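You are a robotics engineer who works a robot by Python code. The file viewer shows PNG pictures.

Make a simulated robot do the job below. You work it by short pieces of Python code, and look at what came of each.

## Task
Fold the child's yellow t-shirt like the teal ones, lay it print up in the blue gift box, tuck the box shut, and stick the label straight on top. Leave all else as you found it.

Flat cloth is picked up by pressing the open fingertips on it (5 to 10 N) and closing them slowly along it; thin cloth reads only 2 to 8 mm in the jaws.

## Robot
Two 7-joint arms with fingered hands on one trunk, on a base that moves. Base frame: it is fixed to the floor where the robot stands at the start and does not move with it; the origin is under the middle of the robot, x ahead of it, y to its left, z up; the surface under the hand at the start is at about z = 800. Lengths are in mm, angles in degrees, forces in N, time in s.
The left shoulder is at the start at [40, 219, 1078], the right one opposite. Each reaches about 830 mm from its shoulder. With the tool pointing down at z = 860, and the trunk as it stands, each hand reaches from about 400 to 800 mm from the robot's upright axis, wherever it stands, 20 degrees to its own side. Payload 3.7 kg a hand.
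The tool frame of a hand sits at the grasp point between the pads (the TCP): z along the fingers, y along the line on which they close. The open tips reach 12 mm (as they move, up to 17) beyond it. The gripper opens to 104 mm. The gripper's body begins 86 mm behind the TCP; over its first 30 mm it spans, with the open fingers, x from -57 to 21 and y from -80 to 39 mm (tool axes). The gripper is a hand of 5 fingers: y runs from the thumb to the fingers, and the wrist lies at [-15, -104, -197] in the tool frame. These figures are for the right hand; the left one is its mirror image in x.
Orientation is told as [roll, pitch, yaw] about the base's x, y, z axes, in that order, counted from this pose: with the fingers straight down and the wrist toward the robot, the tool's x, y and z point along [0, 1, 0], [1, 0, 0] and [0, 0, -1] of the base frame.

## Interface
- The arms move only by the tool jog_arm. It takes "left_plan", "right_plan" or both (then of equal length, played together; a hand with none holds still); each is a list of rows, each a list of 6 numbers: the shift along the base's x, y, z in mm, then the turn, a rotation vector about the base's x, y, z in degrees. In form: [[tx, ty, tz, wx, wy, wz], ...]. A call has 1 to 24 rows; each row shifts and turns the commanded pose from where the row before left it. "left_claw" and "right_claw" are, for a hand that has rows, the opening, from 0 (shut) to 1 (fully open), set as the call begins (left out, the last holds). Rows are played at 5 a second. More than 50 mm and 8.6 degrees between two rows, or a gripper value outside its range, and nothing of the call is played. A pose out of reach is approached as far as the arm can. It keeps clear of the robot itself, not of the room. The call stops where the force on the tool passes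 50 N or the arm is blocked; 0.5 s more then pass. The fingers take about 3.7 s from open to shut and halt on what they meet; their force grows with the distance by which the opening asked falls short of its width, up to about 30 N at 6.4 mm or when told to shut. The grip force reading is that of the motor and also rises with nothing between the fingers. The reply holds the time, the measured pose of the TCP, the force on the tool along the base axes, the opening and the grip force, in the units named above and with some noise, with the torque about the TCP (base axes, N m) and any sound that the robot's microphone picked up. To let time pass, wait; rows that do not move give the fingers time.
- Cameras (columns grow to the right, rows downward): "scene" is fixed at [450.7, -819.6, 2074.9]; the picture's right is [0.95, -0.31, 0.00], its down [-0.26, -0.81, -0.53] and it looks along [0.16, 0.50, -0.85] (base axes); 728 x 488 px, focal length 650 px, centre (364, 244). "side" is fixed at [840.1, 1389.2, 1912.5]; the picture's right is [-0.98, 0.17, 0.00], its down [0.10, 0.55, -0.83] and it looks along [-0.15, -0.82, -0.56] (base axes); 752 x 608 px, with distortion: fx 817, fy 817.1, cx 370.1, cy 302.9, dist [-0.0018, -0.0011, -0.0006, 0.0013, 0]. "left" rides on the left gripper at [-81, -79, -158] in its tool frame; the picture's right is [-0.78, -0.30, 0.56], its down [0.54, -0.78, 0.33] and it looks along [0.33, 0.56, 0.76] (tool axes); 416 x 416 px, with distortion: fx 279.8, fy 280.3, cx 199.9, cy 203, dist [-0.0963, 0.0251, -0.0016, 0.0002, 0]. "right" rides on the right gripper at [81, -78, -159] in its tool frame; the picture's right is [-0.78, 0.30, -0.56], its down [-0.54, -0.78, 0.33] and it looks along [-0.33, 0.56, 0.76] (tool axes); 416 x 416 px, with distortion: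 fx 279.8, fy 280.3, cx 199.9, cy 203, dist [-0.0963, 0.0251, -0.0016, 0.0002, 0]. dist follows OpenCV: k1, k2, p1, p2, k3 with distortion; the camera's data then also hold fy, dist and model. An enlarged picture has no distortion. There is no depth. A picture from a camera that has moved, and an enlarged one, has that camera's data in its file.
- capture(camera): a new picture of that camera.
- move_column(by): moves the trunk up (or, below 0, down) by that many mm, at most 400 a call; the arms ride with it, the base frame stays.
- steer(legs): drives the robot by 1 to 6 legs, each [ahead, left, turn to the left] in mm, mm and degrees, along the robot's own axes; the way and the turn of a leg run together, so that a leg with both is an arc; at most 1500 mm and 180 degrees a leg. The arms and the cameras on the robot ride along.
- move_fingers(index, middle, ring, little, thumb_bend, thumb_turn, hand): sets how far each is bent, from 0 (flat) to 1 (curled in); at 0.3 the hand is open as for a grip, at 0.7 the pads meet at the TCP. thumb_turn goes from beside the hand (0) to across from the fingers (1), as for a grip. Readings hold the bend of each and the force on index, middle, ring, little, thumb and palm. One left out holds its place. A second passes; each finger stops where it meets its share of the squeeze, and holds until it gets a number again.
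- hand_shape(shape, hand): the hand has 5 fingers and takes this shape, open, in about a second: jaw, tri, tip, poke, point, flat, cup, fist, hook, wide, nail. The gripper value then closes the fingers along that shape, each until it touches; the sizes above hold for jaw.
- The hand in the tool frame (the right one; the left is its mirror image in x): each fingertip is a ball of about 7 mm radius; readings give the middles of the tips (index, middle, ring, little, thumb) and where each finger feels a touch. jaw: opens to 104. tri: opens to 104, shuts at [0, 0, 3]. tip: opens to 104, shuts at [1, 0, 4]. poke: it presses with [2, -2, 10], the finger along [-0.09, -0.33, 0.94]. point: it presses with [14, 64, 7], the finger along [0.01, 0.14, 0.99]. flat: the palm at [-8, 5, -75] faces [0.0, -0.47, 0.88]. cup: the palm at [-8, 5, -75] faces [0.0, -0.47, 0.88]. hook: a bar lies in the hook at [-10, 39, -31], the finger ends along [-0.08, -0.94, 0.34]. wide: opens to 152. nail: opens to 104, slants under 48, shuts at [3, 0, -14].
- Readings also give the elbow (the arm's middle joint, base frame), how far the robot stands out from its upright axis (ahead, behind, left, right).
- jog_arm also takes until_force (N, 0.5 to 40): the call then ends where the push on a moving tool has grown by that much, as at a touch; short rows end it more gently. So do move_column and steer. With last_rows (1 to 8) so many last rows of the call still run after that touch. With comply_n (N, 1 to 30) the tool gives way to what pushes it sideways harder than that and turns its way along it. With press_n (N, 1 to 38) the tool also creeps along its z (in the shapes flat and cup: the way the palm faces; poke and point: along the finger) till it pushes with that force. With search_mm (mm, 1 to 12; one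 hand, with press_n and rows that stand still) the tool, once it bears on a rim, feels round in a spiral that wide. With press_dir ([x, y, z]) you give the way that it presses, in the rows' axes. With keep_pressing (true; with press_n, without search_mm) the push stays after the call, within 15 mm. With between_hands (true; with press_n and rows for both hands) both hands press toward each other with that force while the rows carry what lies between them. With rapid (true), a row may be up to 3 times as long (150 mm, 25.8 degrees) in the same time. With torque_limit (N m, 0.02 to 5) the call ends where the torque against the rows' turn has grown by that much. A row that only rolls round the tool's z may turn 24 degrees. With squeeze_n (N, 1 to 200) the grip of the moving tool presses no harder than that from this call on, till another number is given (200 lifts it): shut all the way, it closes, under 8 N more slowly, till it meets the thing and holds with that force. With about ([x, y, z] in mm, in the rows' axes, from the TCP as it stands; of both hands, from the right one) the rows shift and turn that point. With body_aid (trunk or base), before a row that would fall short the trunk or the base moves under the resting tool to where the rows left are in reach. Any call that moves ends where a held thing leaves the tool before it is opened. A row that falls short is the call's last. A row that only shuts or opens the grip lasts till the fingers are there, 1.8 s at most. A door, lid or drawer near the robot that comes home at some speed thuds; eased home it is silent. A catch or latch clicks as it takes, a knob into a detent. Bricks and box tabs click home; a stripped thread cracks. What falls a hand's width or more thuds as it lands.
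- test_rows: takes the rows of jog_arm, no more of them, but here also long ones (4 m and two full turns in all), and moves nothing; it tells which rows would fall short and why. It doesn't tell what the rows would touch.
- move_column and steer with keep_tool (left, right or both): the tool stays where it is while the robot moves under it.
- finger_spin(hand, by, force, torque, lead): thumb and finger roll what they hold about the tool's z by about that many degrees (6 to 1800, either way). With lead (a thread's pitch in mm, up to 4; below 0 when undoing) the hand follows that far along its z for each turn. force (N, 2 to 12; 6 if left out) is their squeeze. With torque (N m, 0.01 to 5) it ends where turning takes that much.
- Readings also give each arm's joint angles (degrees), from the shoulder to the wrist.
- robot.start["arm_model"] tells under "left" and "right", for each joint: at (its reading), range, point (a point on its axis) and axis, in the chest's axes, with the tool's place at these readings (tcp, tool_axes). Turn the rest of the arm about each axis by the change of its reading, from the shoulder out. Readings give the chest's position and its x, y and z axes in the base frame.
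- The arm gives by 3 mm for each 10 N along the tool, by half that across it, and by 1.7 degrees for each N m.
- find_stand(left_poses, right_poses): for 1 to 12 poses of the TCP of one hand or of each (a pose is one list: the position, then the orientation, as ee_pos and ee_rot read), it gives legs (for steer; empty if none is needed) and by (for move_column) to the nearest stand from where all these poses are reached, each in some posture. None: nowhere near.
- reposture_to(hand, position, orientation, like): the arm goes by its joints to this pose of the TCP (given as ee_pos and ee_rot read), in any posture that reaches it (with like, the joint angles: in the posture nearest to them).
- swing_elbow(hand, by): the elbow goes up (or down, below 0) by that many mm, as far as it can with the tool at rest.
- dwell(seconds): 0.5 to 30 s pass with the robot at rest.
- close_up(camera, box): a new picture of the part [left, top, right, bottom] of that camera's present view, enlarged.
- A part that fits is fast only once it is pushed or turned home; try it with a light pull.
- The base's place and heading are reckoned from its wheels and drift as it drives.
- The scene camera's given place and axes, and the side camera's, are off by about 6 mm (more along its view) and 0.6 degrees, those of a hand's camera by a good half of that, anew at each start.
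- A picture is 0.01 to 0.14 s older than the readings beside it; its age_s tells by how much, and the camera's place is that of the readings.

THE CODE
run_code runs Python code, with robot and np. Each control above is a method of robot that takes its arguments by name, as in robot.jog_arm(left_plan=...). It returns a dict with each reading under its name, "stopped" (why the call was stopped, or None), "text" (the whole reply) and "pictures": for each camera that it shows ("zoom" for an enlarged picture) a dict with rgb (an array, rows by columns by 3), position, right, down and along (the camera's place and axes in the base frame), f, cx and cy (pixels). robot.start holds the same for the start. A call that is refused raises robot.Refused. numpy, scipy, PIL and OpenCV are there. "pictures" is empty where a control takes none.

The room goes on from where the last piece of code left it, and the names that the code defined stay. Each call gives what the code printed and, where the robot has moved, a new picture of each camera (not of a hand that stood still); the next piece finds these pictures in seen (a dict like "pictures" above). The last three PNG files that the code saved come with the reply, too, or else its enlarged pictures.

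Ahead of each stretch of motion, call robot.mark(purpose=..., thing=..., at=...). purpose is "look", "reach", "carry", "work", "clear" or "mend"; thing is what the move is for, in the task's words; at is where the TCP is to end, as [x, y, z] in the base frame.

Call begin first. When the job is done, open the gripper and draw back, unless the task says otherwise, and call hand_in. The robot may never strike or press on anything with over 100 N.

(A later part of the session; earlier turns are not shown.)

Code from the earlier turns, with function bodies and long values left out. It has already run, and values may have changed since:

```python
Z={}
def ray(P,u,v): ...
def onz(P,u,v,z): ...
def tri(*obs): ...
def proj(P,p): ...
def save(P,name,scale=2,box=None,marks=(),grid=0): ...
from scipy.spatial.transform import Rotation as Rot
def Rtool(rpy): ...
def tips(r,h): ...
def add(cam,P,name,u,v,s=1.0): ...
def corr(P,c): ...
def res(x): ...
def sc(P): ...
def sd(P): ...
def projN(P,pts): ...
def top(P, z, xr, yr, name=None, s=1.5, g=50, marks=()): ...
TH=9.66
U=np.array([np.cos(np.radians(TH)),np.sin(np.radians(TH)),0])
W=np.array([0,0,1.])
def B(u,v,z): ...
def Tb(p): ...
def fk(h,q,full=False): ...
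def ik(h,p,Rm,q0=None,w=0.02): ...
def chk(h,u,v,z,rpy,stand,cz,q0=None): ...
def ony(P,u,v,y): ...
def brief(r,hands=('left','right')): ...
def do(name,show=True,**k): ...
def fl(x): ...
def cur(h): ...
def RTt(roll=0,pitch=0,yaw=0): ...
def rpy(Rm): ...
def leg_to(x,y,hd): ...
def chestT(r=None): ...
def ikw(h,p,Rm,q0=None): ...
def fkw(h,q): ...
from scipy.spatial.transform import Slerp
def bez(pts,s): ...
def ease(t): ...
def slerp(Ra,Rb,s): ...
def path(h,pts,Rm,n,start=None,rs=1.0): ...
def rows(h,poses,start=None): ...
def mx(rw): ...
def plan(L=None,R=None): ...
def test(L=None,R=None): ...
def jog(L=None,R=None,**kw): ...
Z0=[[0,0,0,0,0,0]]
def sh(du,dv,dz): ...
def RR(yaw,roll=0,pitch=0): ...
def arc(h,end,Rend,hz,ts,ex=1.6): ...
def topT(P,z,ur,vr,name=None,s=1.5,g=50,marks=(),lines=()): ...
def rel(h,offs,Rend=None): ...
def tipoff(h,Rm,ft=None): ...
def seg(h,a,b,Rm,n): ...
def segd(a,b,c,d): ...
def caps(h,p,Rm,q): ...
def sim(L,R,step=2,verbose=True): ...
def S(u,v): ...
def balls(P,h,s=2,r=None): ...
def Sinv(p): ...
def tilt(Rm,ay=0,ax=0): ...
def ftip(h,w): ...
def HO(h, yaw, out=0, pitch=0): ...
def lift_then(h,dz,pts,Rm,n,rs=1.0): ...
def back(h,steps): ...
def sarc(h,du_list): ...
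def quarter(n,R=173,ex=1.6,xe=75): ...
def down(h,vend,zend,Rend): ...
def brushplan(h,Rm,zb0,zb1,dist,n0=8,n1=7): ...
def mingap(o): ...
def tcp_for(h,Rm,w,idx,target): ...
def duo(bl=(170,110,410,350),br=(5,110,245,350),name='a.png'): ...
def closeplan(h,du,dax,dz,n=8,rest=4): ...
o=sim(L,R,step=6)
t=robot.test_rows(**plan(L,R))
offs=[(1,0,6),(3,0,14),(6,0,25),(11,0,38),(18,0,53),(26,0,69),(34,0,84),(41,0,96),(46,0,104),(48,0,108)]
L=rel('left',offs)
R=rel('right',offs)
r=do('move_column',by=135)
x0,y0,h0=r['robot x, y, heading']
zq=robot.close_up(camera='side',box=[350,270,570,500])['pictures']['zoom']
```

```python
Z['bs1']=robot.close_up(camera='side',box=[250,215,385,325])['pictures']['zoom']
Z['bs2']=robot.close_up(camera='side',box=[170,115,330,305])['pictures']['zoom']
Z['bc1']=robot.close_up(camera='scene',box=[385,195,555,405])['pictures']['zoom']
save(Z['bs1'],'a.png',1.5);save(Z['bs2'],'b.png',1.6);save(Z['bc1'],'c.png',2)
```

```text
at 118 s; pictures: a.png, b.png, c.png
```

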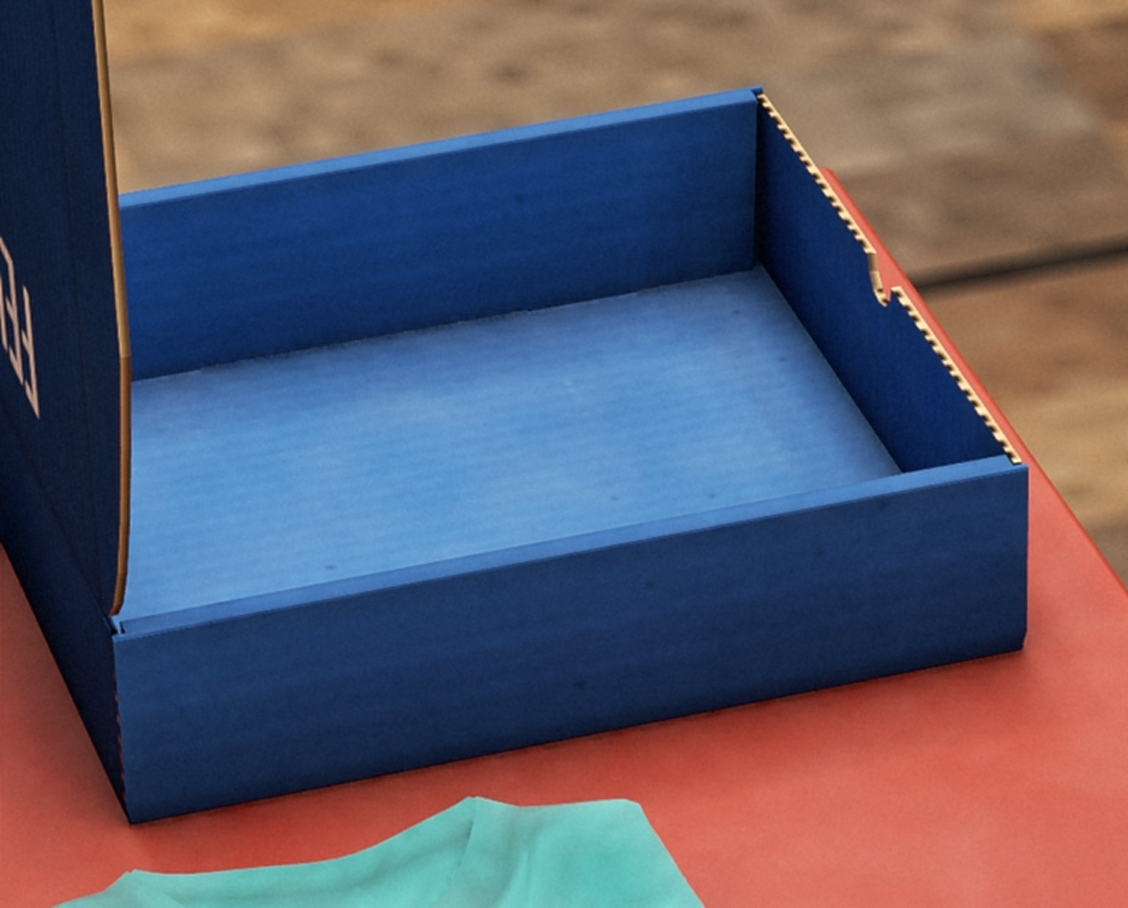

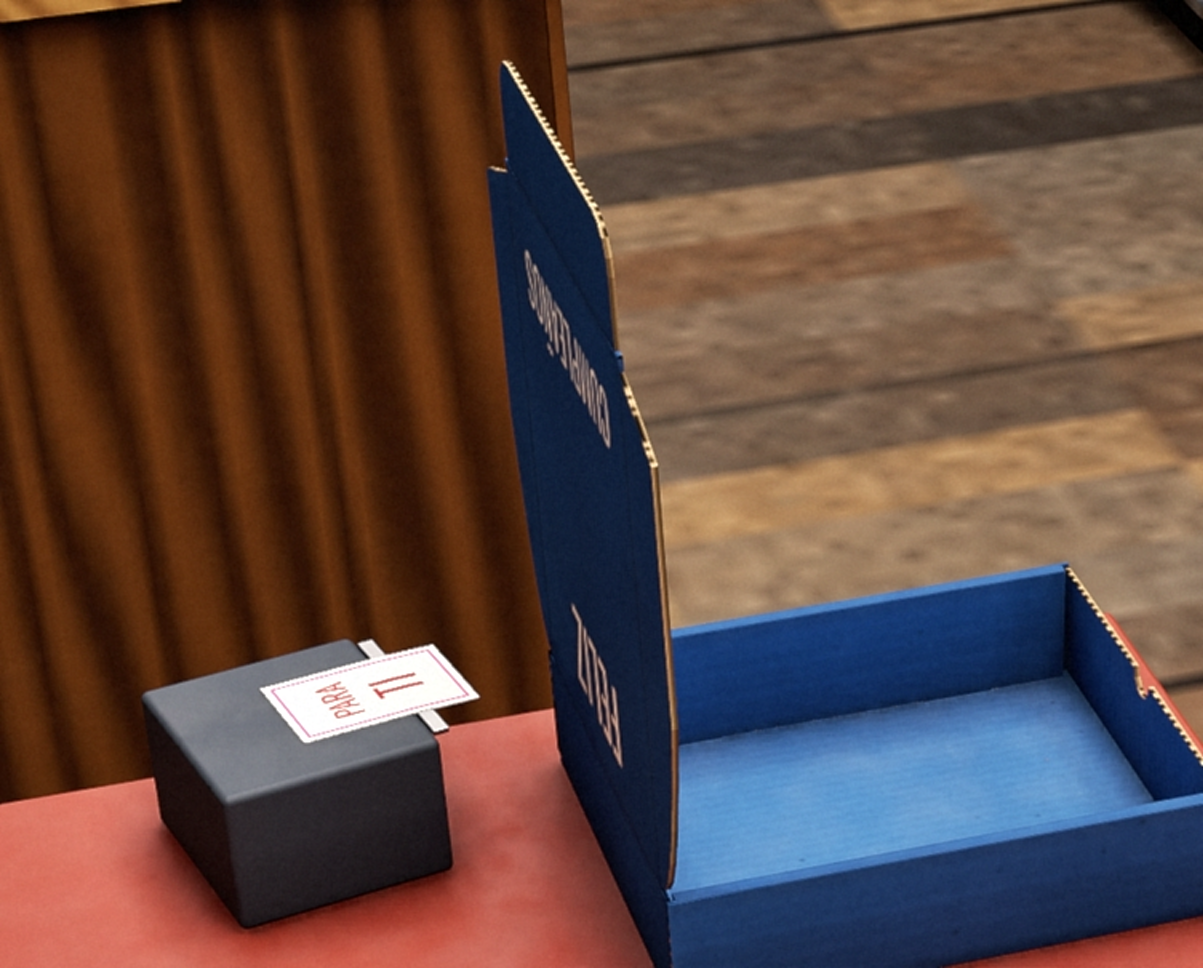

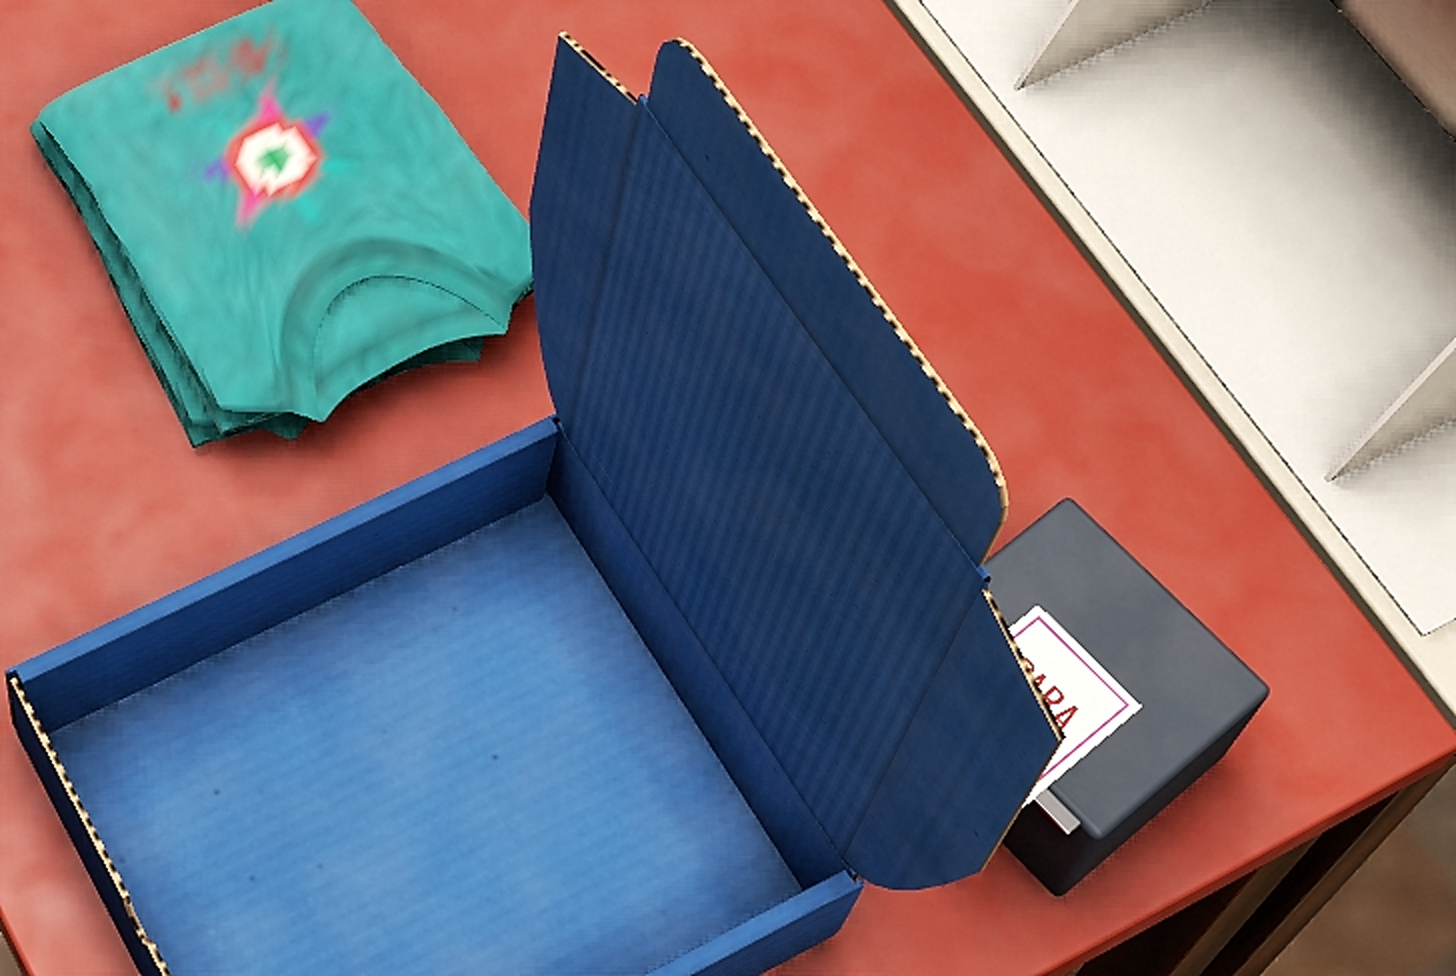

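```python
def T2(*o):
    P,e=tri(*o);return Tb(P),e
C1=sc(Z['bc1']);D1=sd(Z['bs1']);D2=sd(Z['bs2'])
f=lambda u,v,s:((u+.5)/s-.5,(v+.5)/s-.5)
for n,p,D,q,s in [('flapL_tip',(563,33),D2,(653,465),1.6),('flapR_tip',(1062,737),D2,(490,170),1.6),('lidL',(642,96),D2,(619,354),1.6),('lidR',(989,578),D2,(508,161),1.6),('tuckL',(682,40),D2,(600,215),1.6),('tuckR',(985,448),D2,(508,62),1.6),('backL_out',(553,417),D1,(114,637),1.5),('frontL_out',(6,669),D1,(1028,465),1.5),('flapL_knee',(531,215),D1,(125,355),1.5)]:
    print(n,*T2((C1,*f(*p,2)),(D,*f(*q,s))))
print('floor',[Tb(onz(C1,*f(*p,2),805)) for p in[(547,494),(800,888),(50,735)]],Tb(onz(D1,*f(758,267,1.5),805)))
print('bottom',[Tb(onz(D1,*f(*p,1.5),802)) for p in[(130,823),(1024,648)]])
print('tops',[Tb(onz(C1,*f(*p,2),867)) for p in[(557,430),(845,870),(861,883),(20,682)]],[Tb(onz(D1,*f(*p,1.5),867)) for p in[(762,88),(755,97),(868,252),(897,290)]])
r=do('steer',legs=[leg_to(*B(-420,-699,0)[:2],TH)]);print(Tb([*r['robot x, y, heading'][:2],0]),r['robot x, y, heading'])
```

```text
flapL_tip [ 263.2 -537.7 1111.6] [0.1, 0.1]
flapR_tip [ 263.9 -869.9 1110.7] [0.2, 0.2]
lidL [ 262.8 -591.9 1138.2] [0.3, 0.3]
lidR [ 264.  -816.6 1136.6] [0.2, 0.2]
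tuckL [ 262.  -607.9 1194.9] [0.8, 0.8]
tuckR [ 263.2 -793.8 1193.7] [0.1, 0.1]
backL_out [ 263.4 -580.   866.3] [1.3, 1.3]
frontL_out [ -11.8 -579.   866.8] [0.3, 0.3]
flapL_knee [ 262.2 -539.6  981.7] [0.7, 0.7]
floor [array([ 261. , -587.9,  805. ]), array([ 261.4, -804.8,  805. ]), array([   0.5, -590.7,  805. ])] [  -5.5 -820.   805. ]
bottom [array([ 264.5, -580.9,  802. ]), array([ -10.6, -579.9,  802. ])]
tops [array([ 260. , -586.6,  867. ]), array([ 260.8, -820.9,  867. ]), array([ 263.6, -828.7,  867. ]), array([  -9.3, -587.2,  867. ])] [array([ -10.4, -827. ,  867. ]), array([  -6.4, -822. ,  867. ]), array([  -8. , -714.4,  867. ]), array([  -8.8, -689.2,  867. ])]
t 122.0 stopped None
  left T [  54.  -652.9 1058. ] rpy [-13.8 -20.3  -9.8] F [-0.6 -0.7  0.3] w 0.0 g 13.3 ff [0.1, 0.0, 0.1, 0.0, 0.0, 0.1] q [ 65.  41. -65. 130.  30. -76.  74.]
  right T [  54.6 -759.4 1055.3] rpy [ 13.8 -20.5  10.5] F [ 0.1  0.5 -0.3] w 0.0 g 13.9 ff [0.0, 0.1, 0.0, 0.0, 0.1, 0.1] q [ 59.  41. -59. 131.  29. -77.  69.]
[-419.3 -707.8    0. ] [152.4, -477.8, 10.2]
at 122 s; pictures: scene, right, left, side
```

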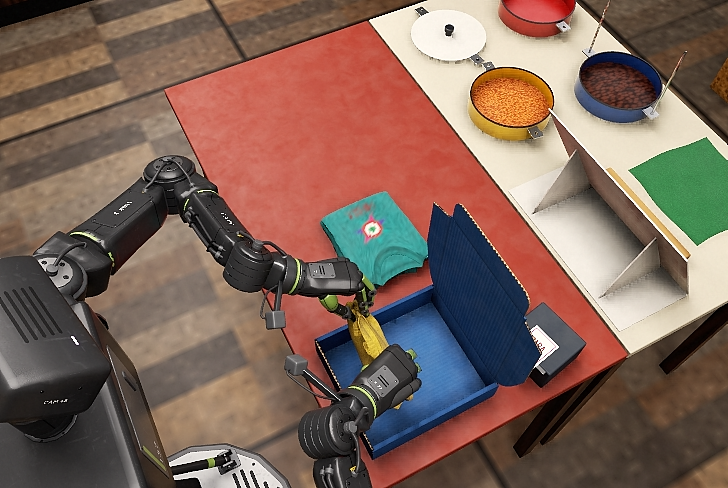

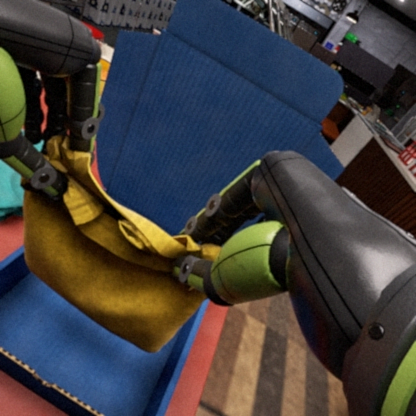

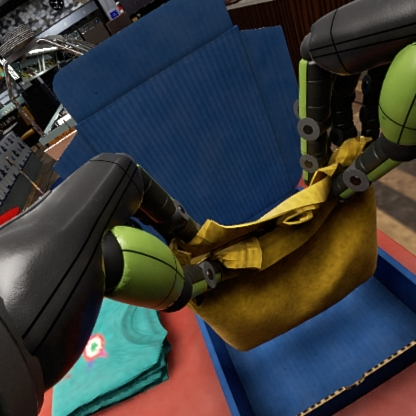

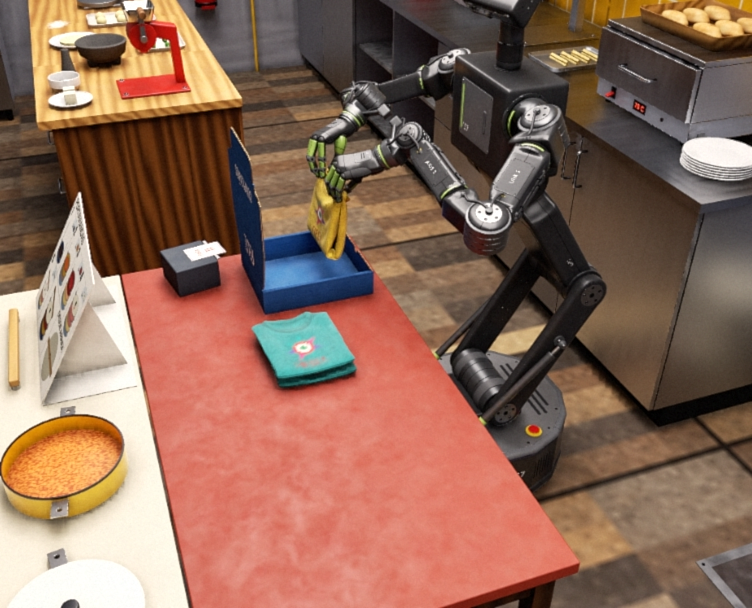

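```python
BX={'flapL_tip':(263.2,-537.7,1111.6),'flapR_tip':(263.9,-869.9,1110.7),'lidL':(262.8,-591.9,1138.2),'lidR':(264,-816.6,1136.6),'notchL':(-9,-690.5,866),'notchR':(-9,-716,866),'frontL':(-11.5,-579.5,866.5),'frontR':(-11,-828.5,866.5),'backL':(263.4,-580,866.3),'backR':(263.6,-828.7,867)}
MB=[B(*p) for p in BX.values()]
save(seen['left'],'a.png',2.5,marks=MB);save(seen['right'],'b.png',2.5,marks=MB)
```

```text
at 122 s; pictures: a.png, b.png
```

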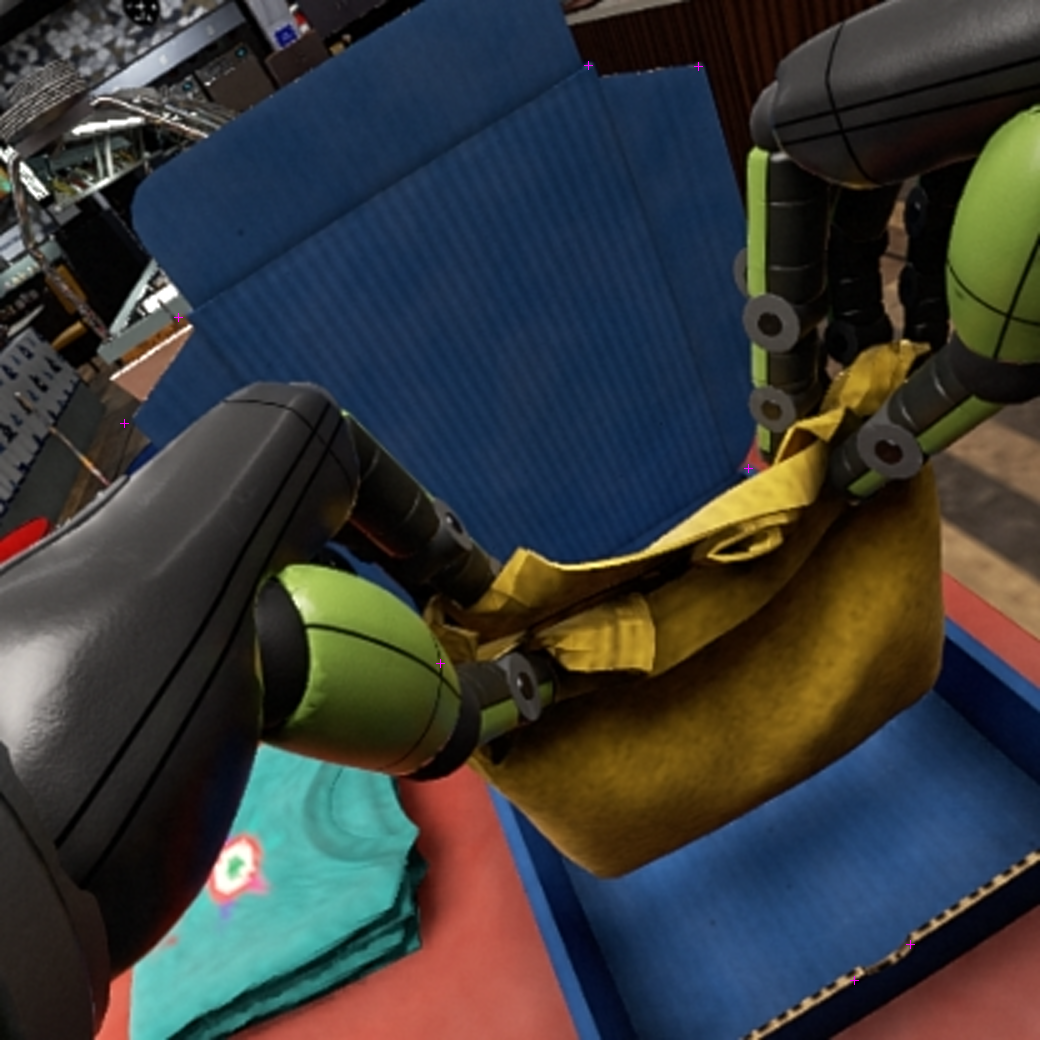

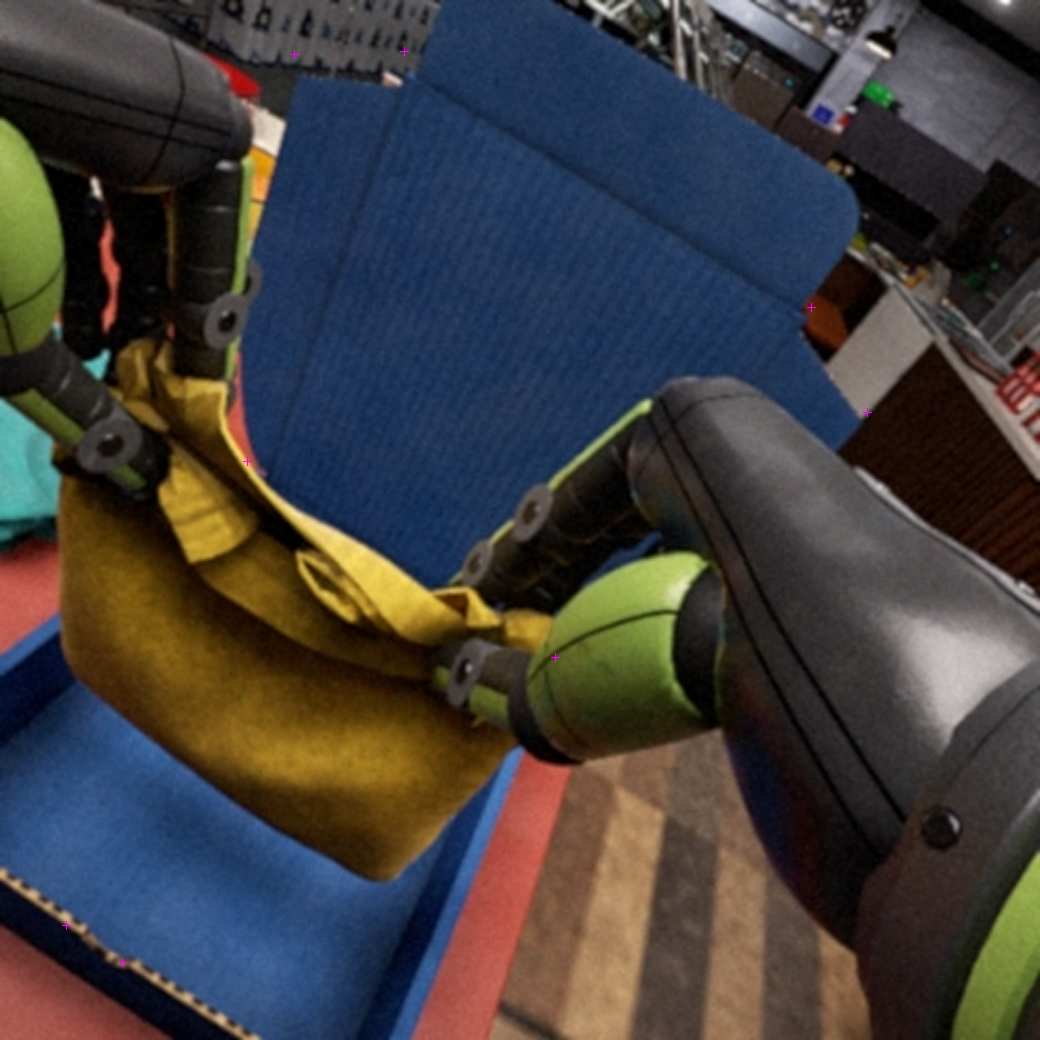

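```python
def spline(h,keys,n,start=None):
    # keys: list of (table xyz, R); smooth curve through them
    from scipy.interpolate import CubicSpline,PchipInterpolator
    p0,Ra=start or cur(h);P=np.array([Tb(p0)]+[np.array(k[0],float) for k in keys]);Rs=[Ra]+[k[1] for k in keys]
    d=np.linalg.norm(np.diff(P,axis=0),axis=1)+np.array([3*np.degrees(np.linalg.norm(Rot.from_matrix(Rs[i+1]@Rs[i].T).as_rotvec())) for i in range(len(keys))])*0.5+1e-3
    s=np.r_[0,np.cumsum(d)];cs=PchipInterpolator(s,P,axis=0);sl=Slerp(s,Rot.from_matrix(np.array(Rs)))
    return [(B(*cs(min(ease(i/n),1)*s[-1])),sl(min(ease(i/n),1)*s[-1]).as_matrix()) for i in range(1,n+1)]
def mir(keysf): return [keysf('left',1),keysf('right',-1)]
vc=-707
KL,KR=mir(lambda h,s:[((130,vc+53*s,1035-(s<0)*3),HO(h,-15*s,13,-20)),((200,vc+53*s,985-(s<0)*3),HO(h,-17*s,12,-20)),((200,vc+53*s,955-(s<0)*3),HO(h,-18*s,11,-20)),((165,vc+53*s,905-(s<0)*3),HO(h,-21*s,10,-16)),((128,vc+53*s,865-(s<0)*3),HO(h,-24*s,8,-12))])
L=spline('left',KL,20);R=spline('right',KR,20)
o=sim(L,R,step=4);t=robot.test_rows(**plan(L,R));print(t['text'][:60],mingap(o))
if 'every row' in t['text'] and mingap(o)>12:
    r=jog(L,R)
    z1=robot.close_up(camera='side',box=[230,170,400,325]);zc=robot.close_up(camera='scene',box=[300,260,510,470])
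```

```text
3  l [  99. -654. 1047.] e0 m24 r [  99. -760. 1044.] e0 m23 gap 23 ('cam', 'cam')
7  l [ 172. -654. 1015.] e0 m43 r [ 173. -760. 1012.] e0 m42 gap 25 ('cam', 'cam')
11  l [ 199. -654.  948.] e0 m54 r [ 199. -760.  945.] e0 m53 gap 29 ('cam', 'cam')
15  l [ 156. -654.  894.] e0 m50 r [ 156. -760.  891.] e0 m50 gap 35 ('cam', 'cam')
19  l [ 128. -654.  865.] e0 m48 r [ 128. -760.  862.] e0 m48 gap 34 ('cam', 'cam')
every row is in reach
left fingertips at the last pose, as n 23.13609410752923
t 126.8 stopped None
  left T [ 128.  -655.5  865.5] rpy [ -8.2 -11.8 -22.1] F [-0.1 -2.   0.2] w 0.0 g 29.9 ff [0.0, 0.1, 0.0, 0.0, 0.1, 0.0] q [ 55.  34. -76.  97.  31. -45.  52.]
  right T [ 127.5 -760.8  862.4] rpy [  8.2 -11.9  22.3] F [-0.3  1.9  0. ] w 0.0 g 30.6 ff [0.0, 0.1, 0.0, 0.1, 0.0, 0.0] q [ 51.  35. -70.  98.  31. -46.  48.]
  > left joints allow a turn about the tool's z of: [20.0, -170.0]
  > right joints allow a turn about the tool's z of: [170.0, -30.0]
at 128 s; pictures: scene, right, left, side, 168_zoom.png, 169_zoom.png
```

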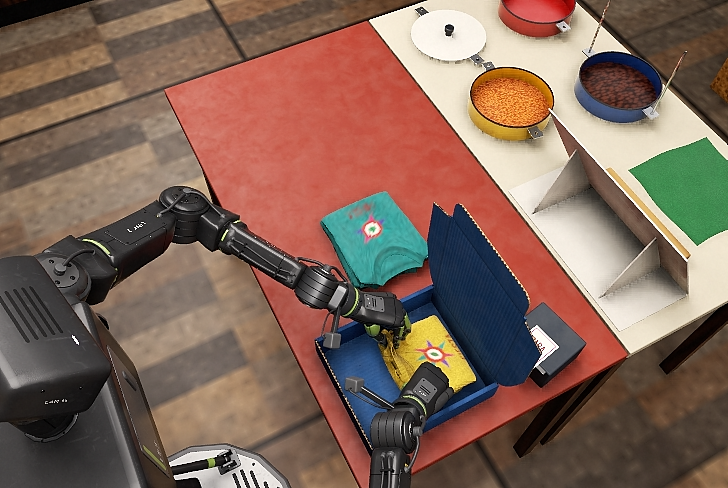

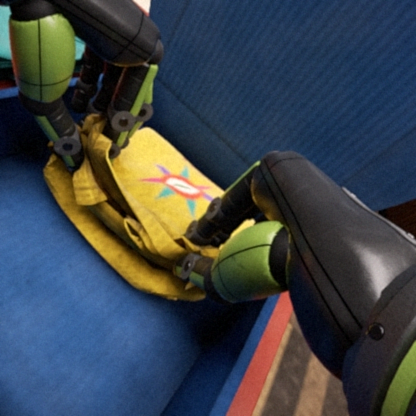

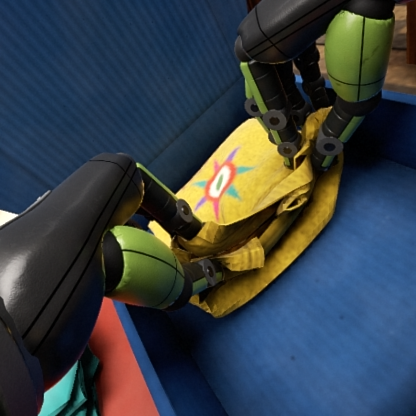

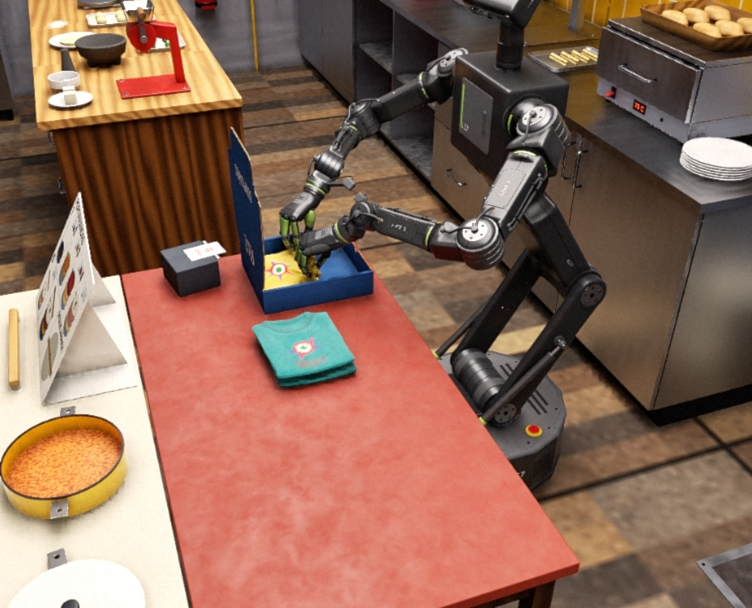

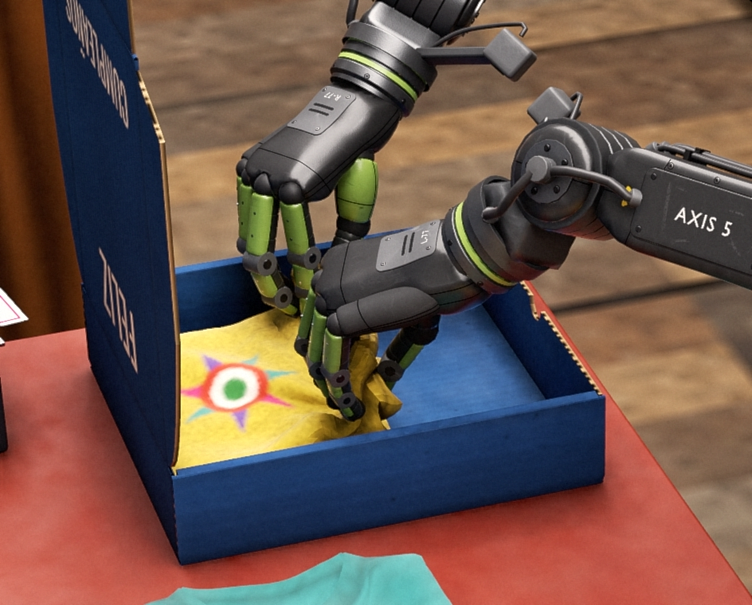

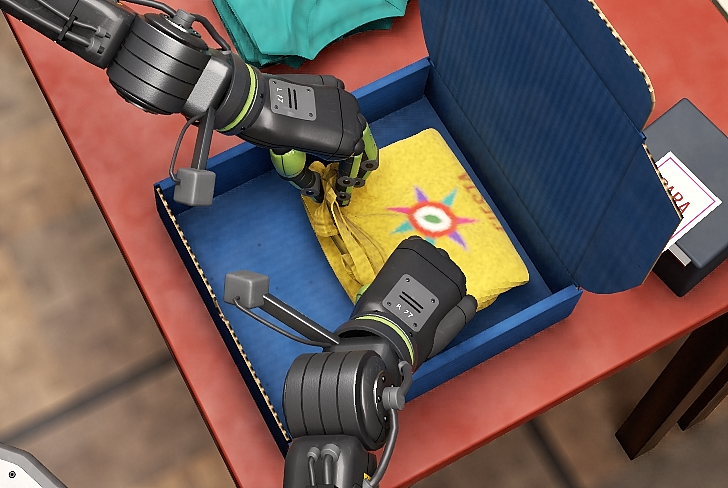

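```python
KL,KR=mir(lambda h,s:[((104,vc+52.5*s,843-(s<0)*3),HO(h,-24*s,8,-10)),((92,vc+52*s,827.5-(s<0)*3),HO(h,-24*s,8,-9))])
L=spline('left',KL,7);R=spline('right',KR,7)
r=jog(L,R)
print(r['left_finger forces'],r['right_finger forces'])
z1=robot.close_up(camera='side',box=[230,170,400,325]);zc=robot.close_up(camera='scene',box=[300,260,510,470])
```

```text
t 129.9 stopped None
  left T [  94.2 -655.2  831.6] rpy [ -8.3  -9.8 -23.1] F [ 1.6 -1.7  7.6] w 0.0 g 30.6 ff [0.0, 0.0, 0.0, 0.0, 0.0, 0.0] q [ 51.  36. -78.  99.  27. -45.  55.]
  right T [  93.4 -759.   827.5] rpy [ 8.2 -9.6 22.8] F [-0.1  1.4  5.5] w 0.0 g 29.8 ff [0.0, 0.1, 0.0, 0.0, 0.1, 0.0] q [ 46.  36. -71. 100.  26. -46.  50.]
  > left joints allow a turn about the tool's z of: [30.0, -160.0]
  > right joints allow a turn about the tool's z of: [160.0, -30.0]
[0.0, 0.0, 0.0, 0.0, 0.0, 0.0] [0.0, 0.1, 0.0, 0.0, 0.1, 0.0]
at 130 s; pictures: scene, right, left, side, 172_zoom.png, 173_zoom.png
```

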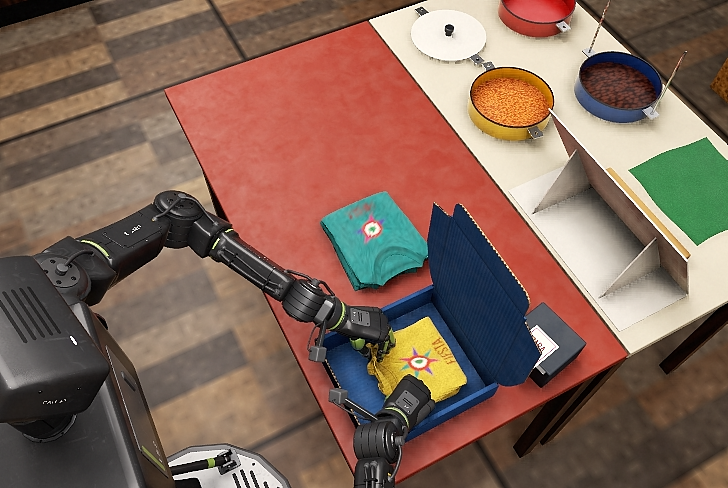

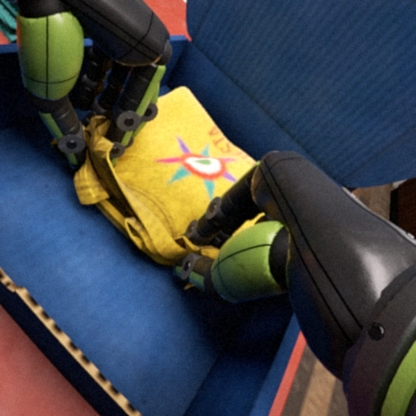

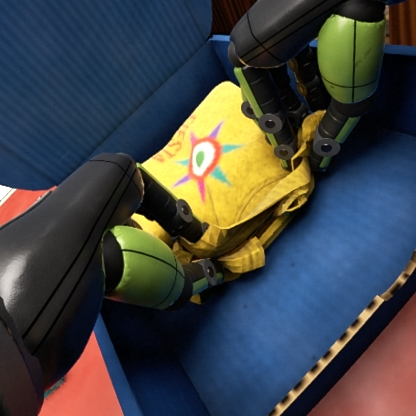

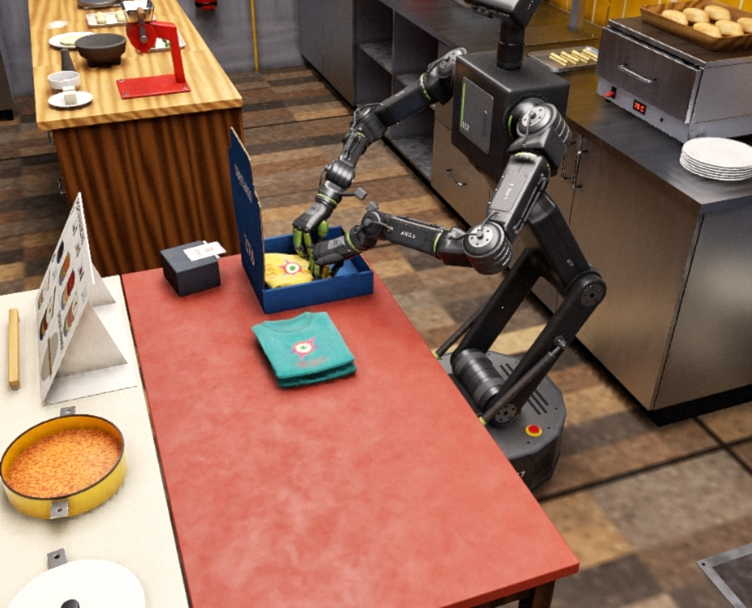

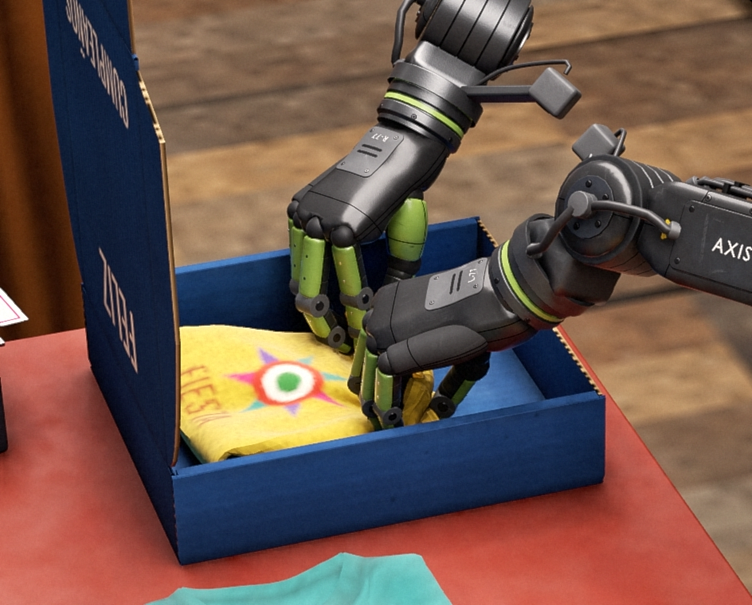

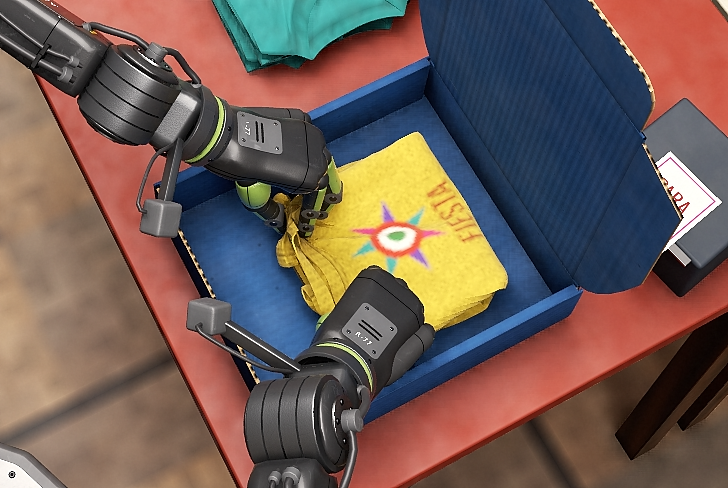

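```python
zcs=zc['pictures']['zoom'];print(Tb(onz(sc(zcs),418,131,835)),Tb(onz(sc(zcs),508,283,825)))
robot.mark(purpose='clear',thing='folded yellow t-shirt, let go in the box',at=fl(B(68,-655,828)))
st_=[3.5]+[2.6]*8
r=do('jog_arm',left_plan=[sh(-s,0.15*s,-0.1) for s in st_]+Z0*2,right_plan=[sh(-s,-0.15*s,-0.1) for s in st_]+Z0*2,left_claw=0.52,right_claw=0.52)
za,zb=duo((130,90,410,370),(5,90,285,370))
zc=robot.close_up(camera='scene',box=[300,260,510,470]);save(zc['pictures']['zoom'],'b.png',1.5)
```

```text
[ 227.2 -628.2  835. ] [ 226.3 -785.2  825. ]
t 133.2 stopped None
  left T [  68.2 -651.6  826.4] rpy [ -8.2  -9.3 -23.2] F [0.3 0.4 0.7] w 53.7 g 0.0 ff [0.1, 0.0, 0.0, 0.0, 0.1, 0.1] q [ 48.  38. -77. 104.  23. -47.  57.]
  right T [  67.2 -762.7  823.9] rpy [ 8.1 -9.2 22.8] F [ 0.5 -0.1  0. ] w 54.9 g 0.1 ff [0.0, 0.0, 0.1, 0.0, 0.2, 0.0] q [ 42.  38. -70. 105.  23. -49.  52.]
  > left joints allow a turn about the tool's z of: [30.0, -140.0]
  > right joints allow a turn about the tool's z of: [140.0, -30.0]
at 134 s; pictures: scene, right, left, side, a.png, b.png
```

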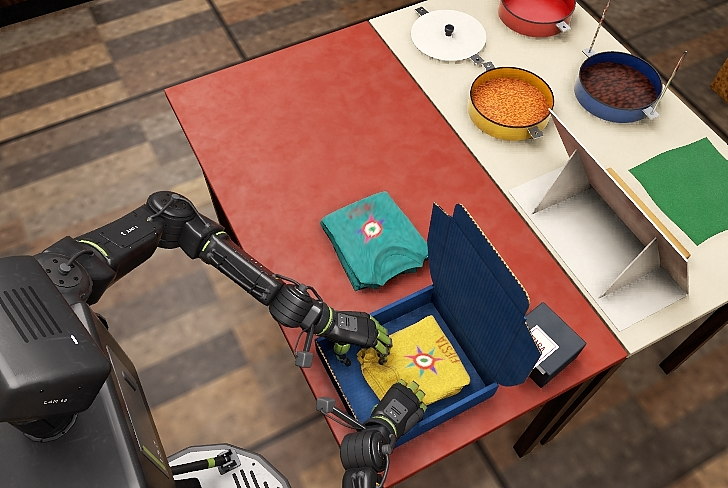

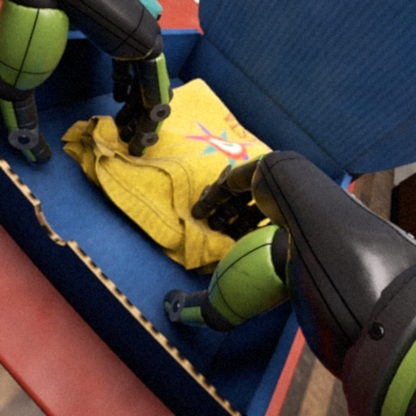

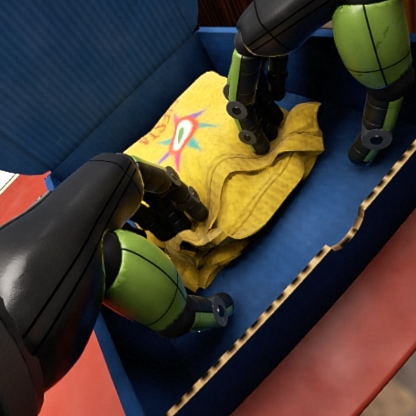

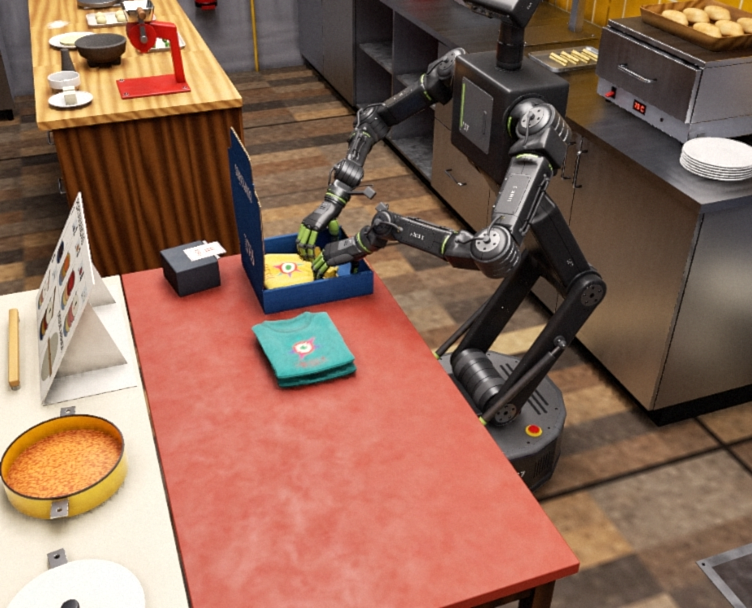

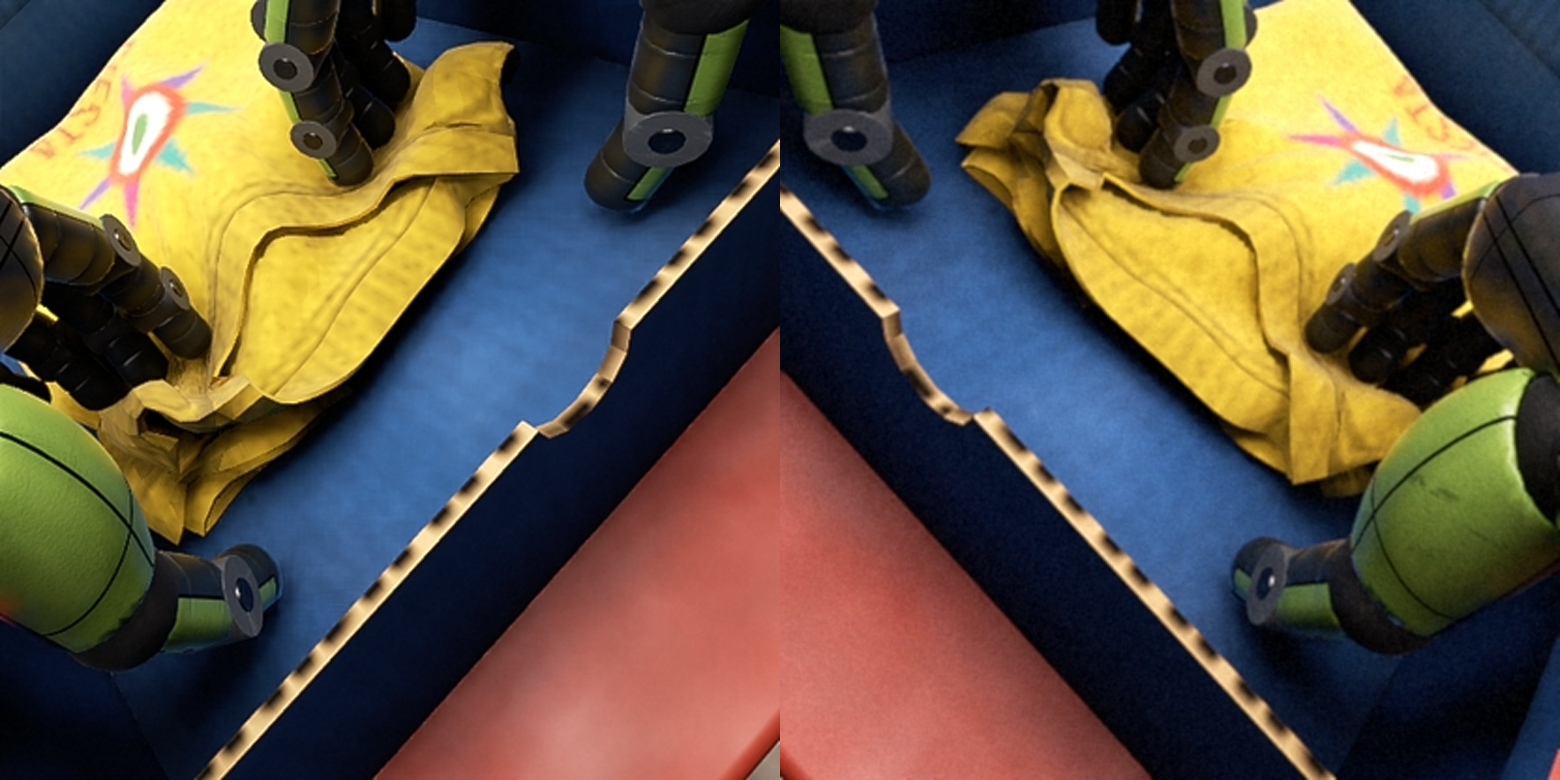

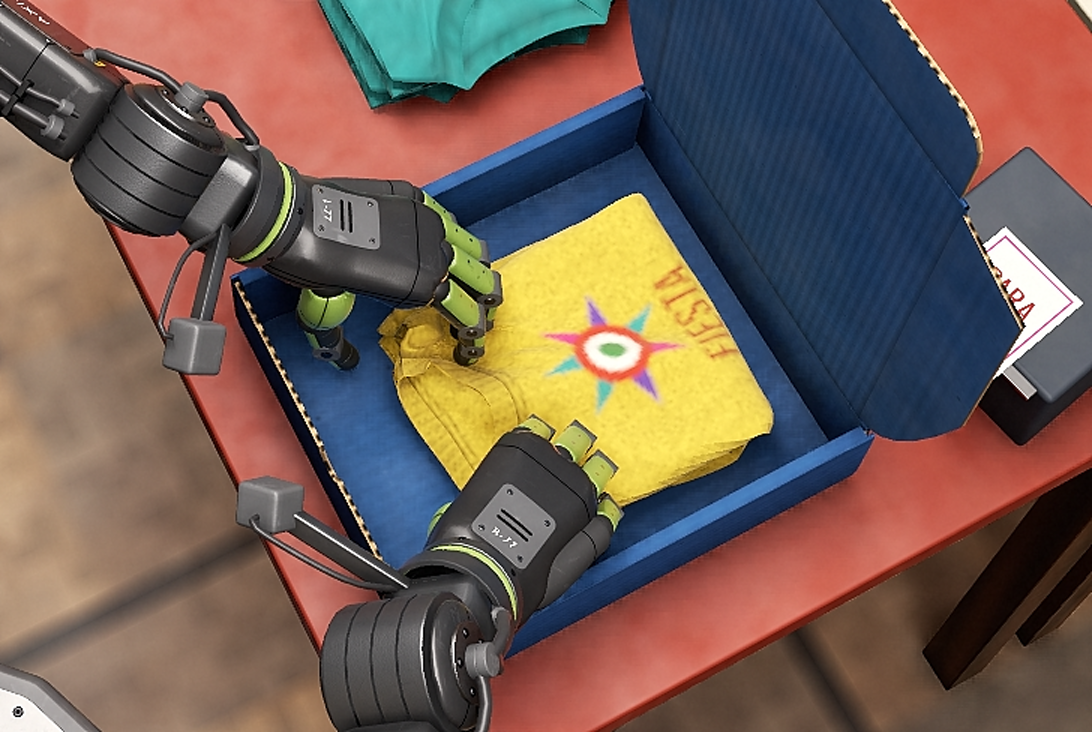

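```python
offs=[(1,0,8),(3,1,22),(6,3,40),(9,6,58),(11,9,70),(12,10,75)]
L=rel('left',offs);R=rel('right',[(a,-b,c) for a,b,c in offs])
r=jog(L,R)
za,zb=duo((130,130,400,400),(15,130,285,400))
zc=robot.close_up(camera='scene',box=[330,290,490,440]);save(zc['pictures']['zoom'],'b.png',1.5)
z1=robot.close_up(camera='side',box=[245,215,385,320]);save(z1['pictures']['zoom'],'c.png',1.3)
```

```text
t 135.1 stopped None
  left T [  80.6 -641.7  901. ] rpy [ -8.2  -9.2 -23.1] F [-0.6  0.2  0. ] w 54.0 g 0.1 ff [0.1, 0.0, 0.1, 0.0, 0.0, 0.0] q [ 57.  41. -75. 110.  34. -53.  54.]
  right T [  79.4 -772.6  898.6] rpy [ 8.1 -9.2 22.8] F [-0.1 -0.2 -0.5] w 54.9 g 0.0 ff [0.0, 0.0, 0.0, 0.0, 0.1, 0.1] q [ 51.  41. -68. 111.  34. -56.  50.]
  > left joints allow a turn about the tool's z of: [30.0, -130.0]
  > right joints allow a turn about the tool's z of: [130.0, -200.0]
at 135 s; pictures: scene, right, left, side, a.png, b.png, c.png
```

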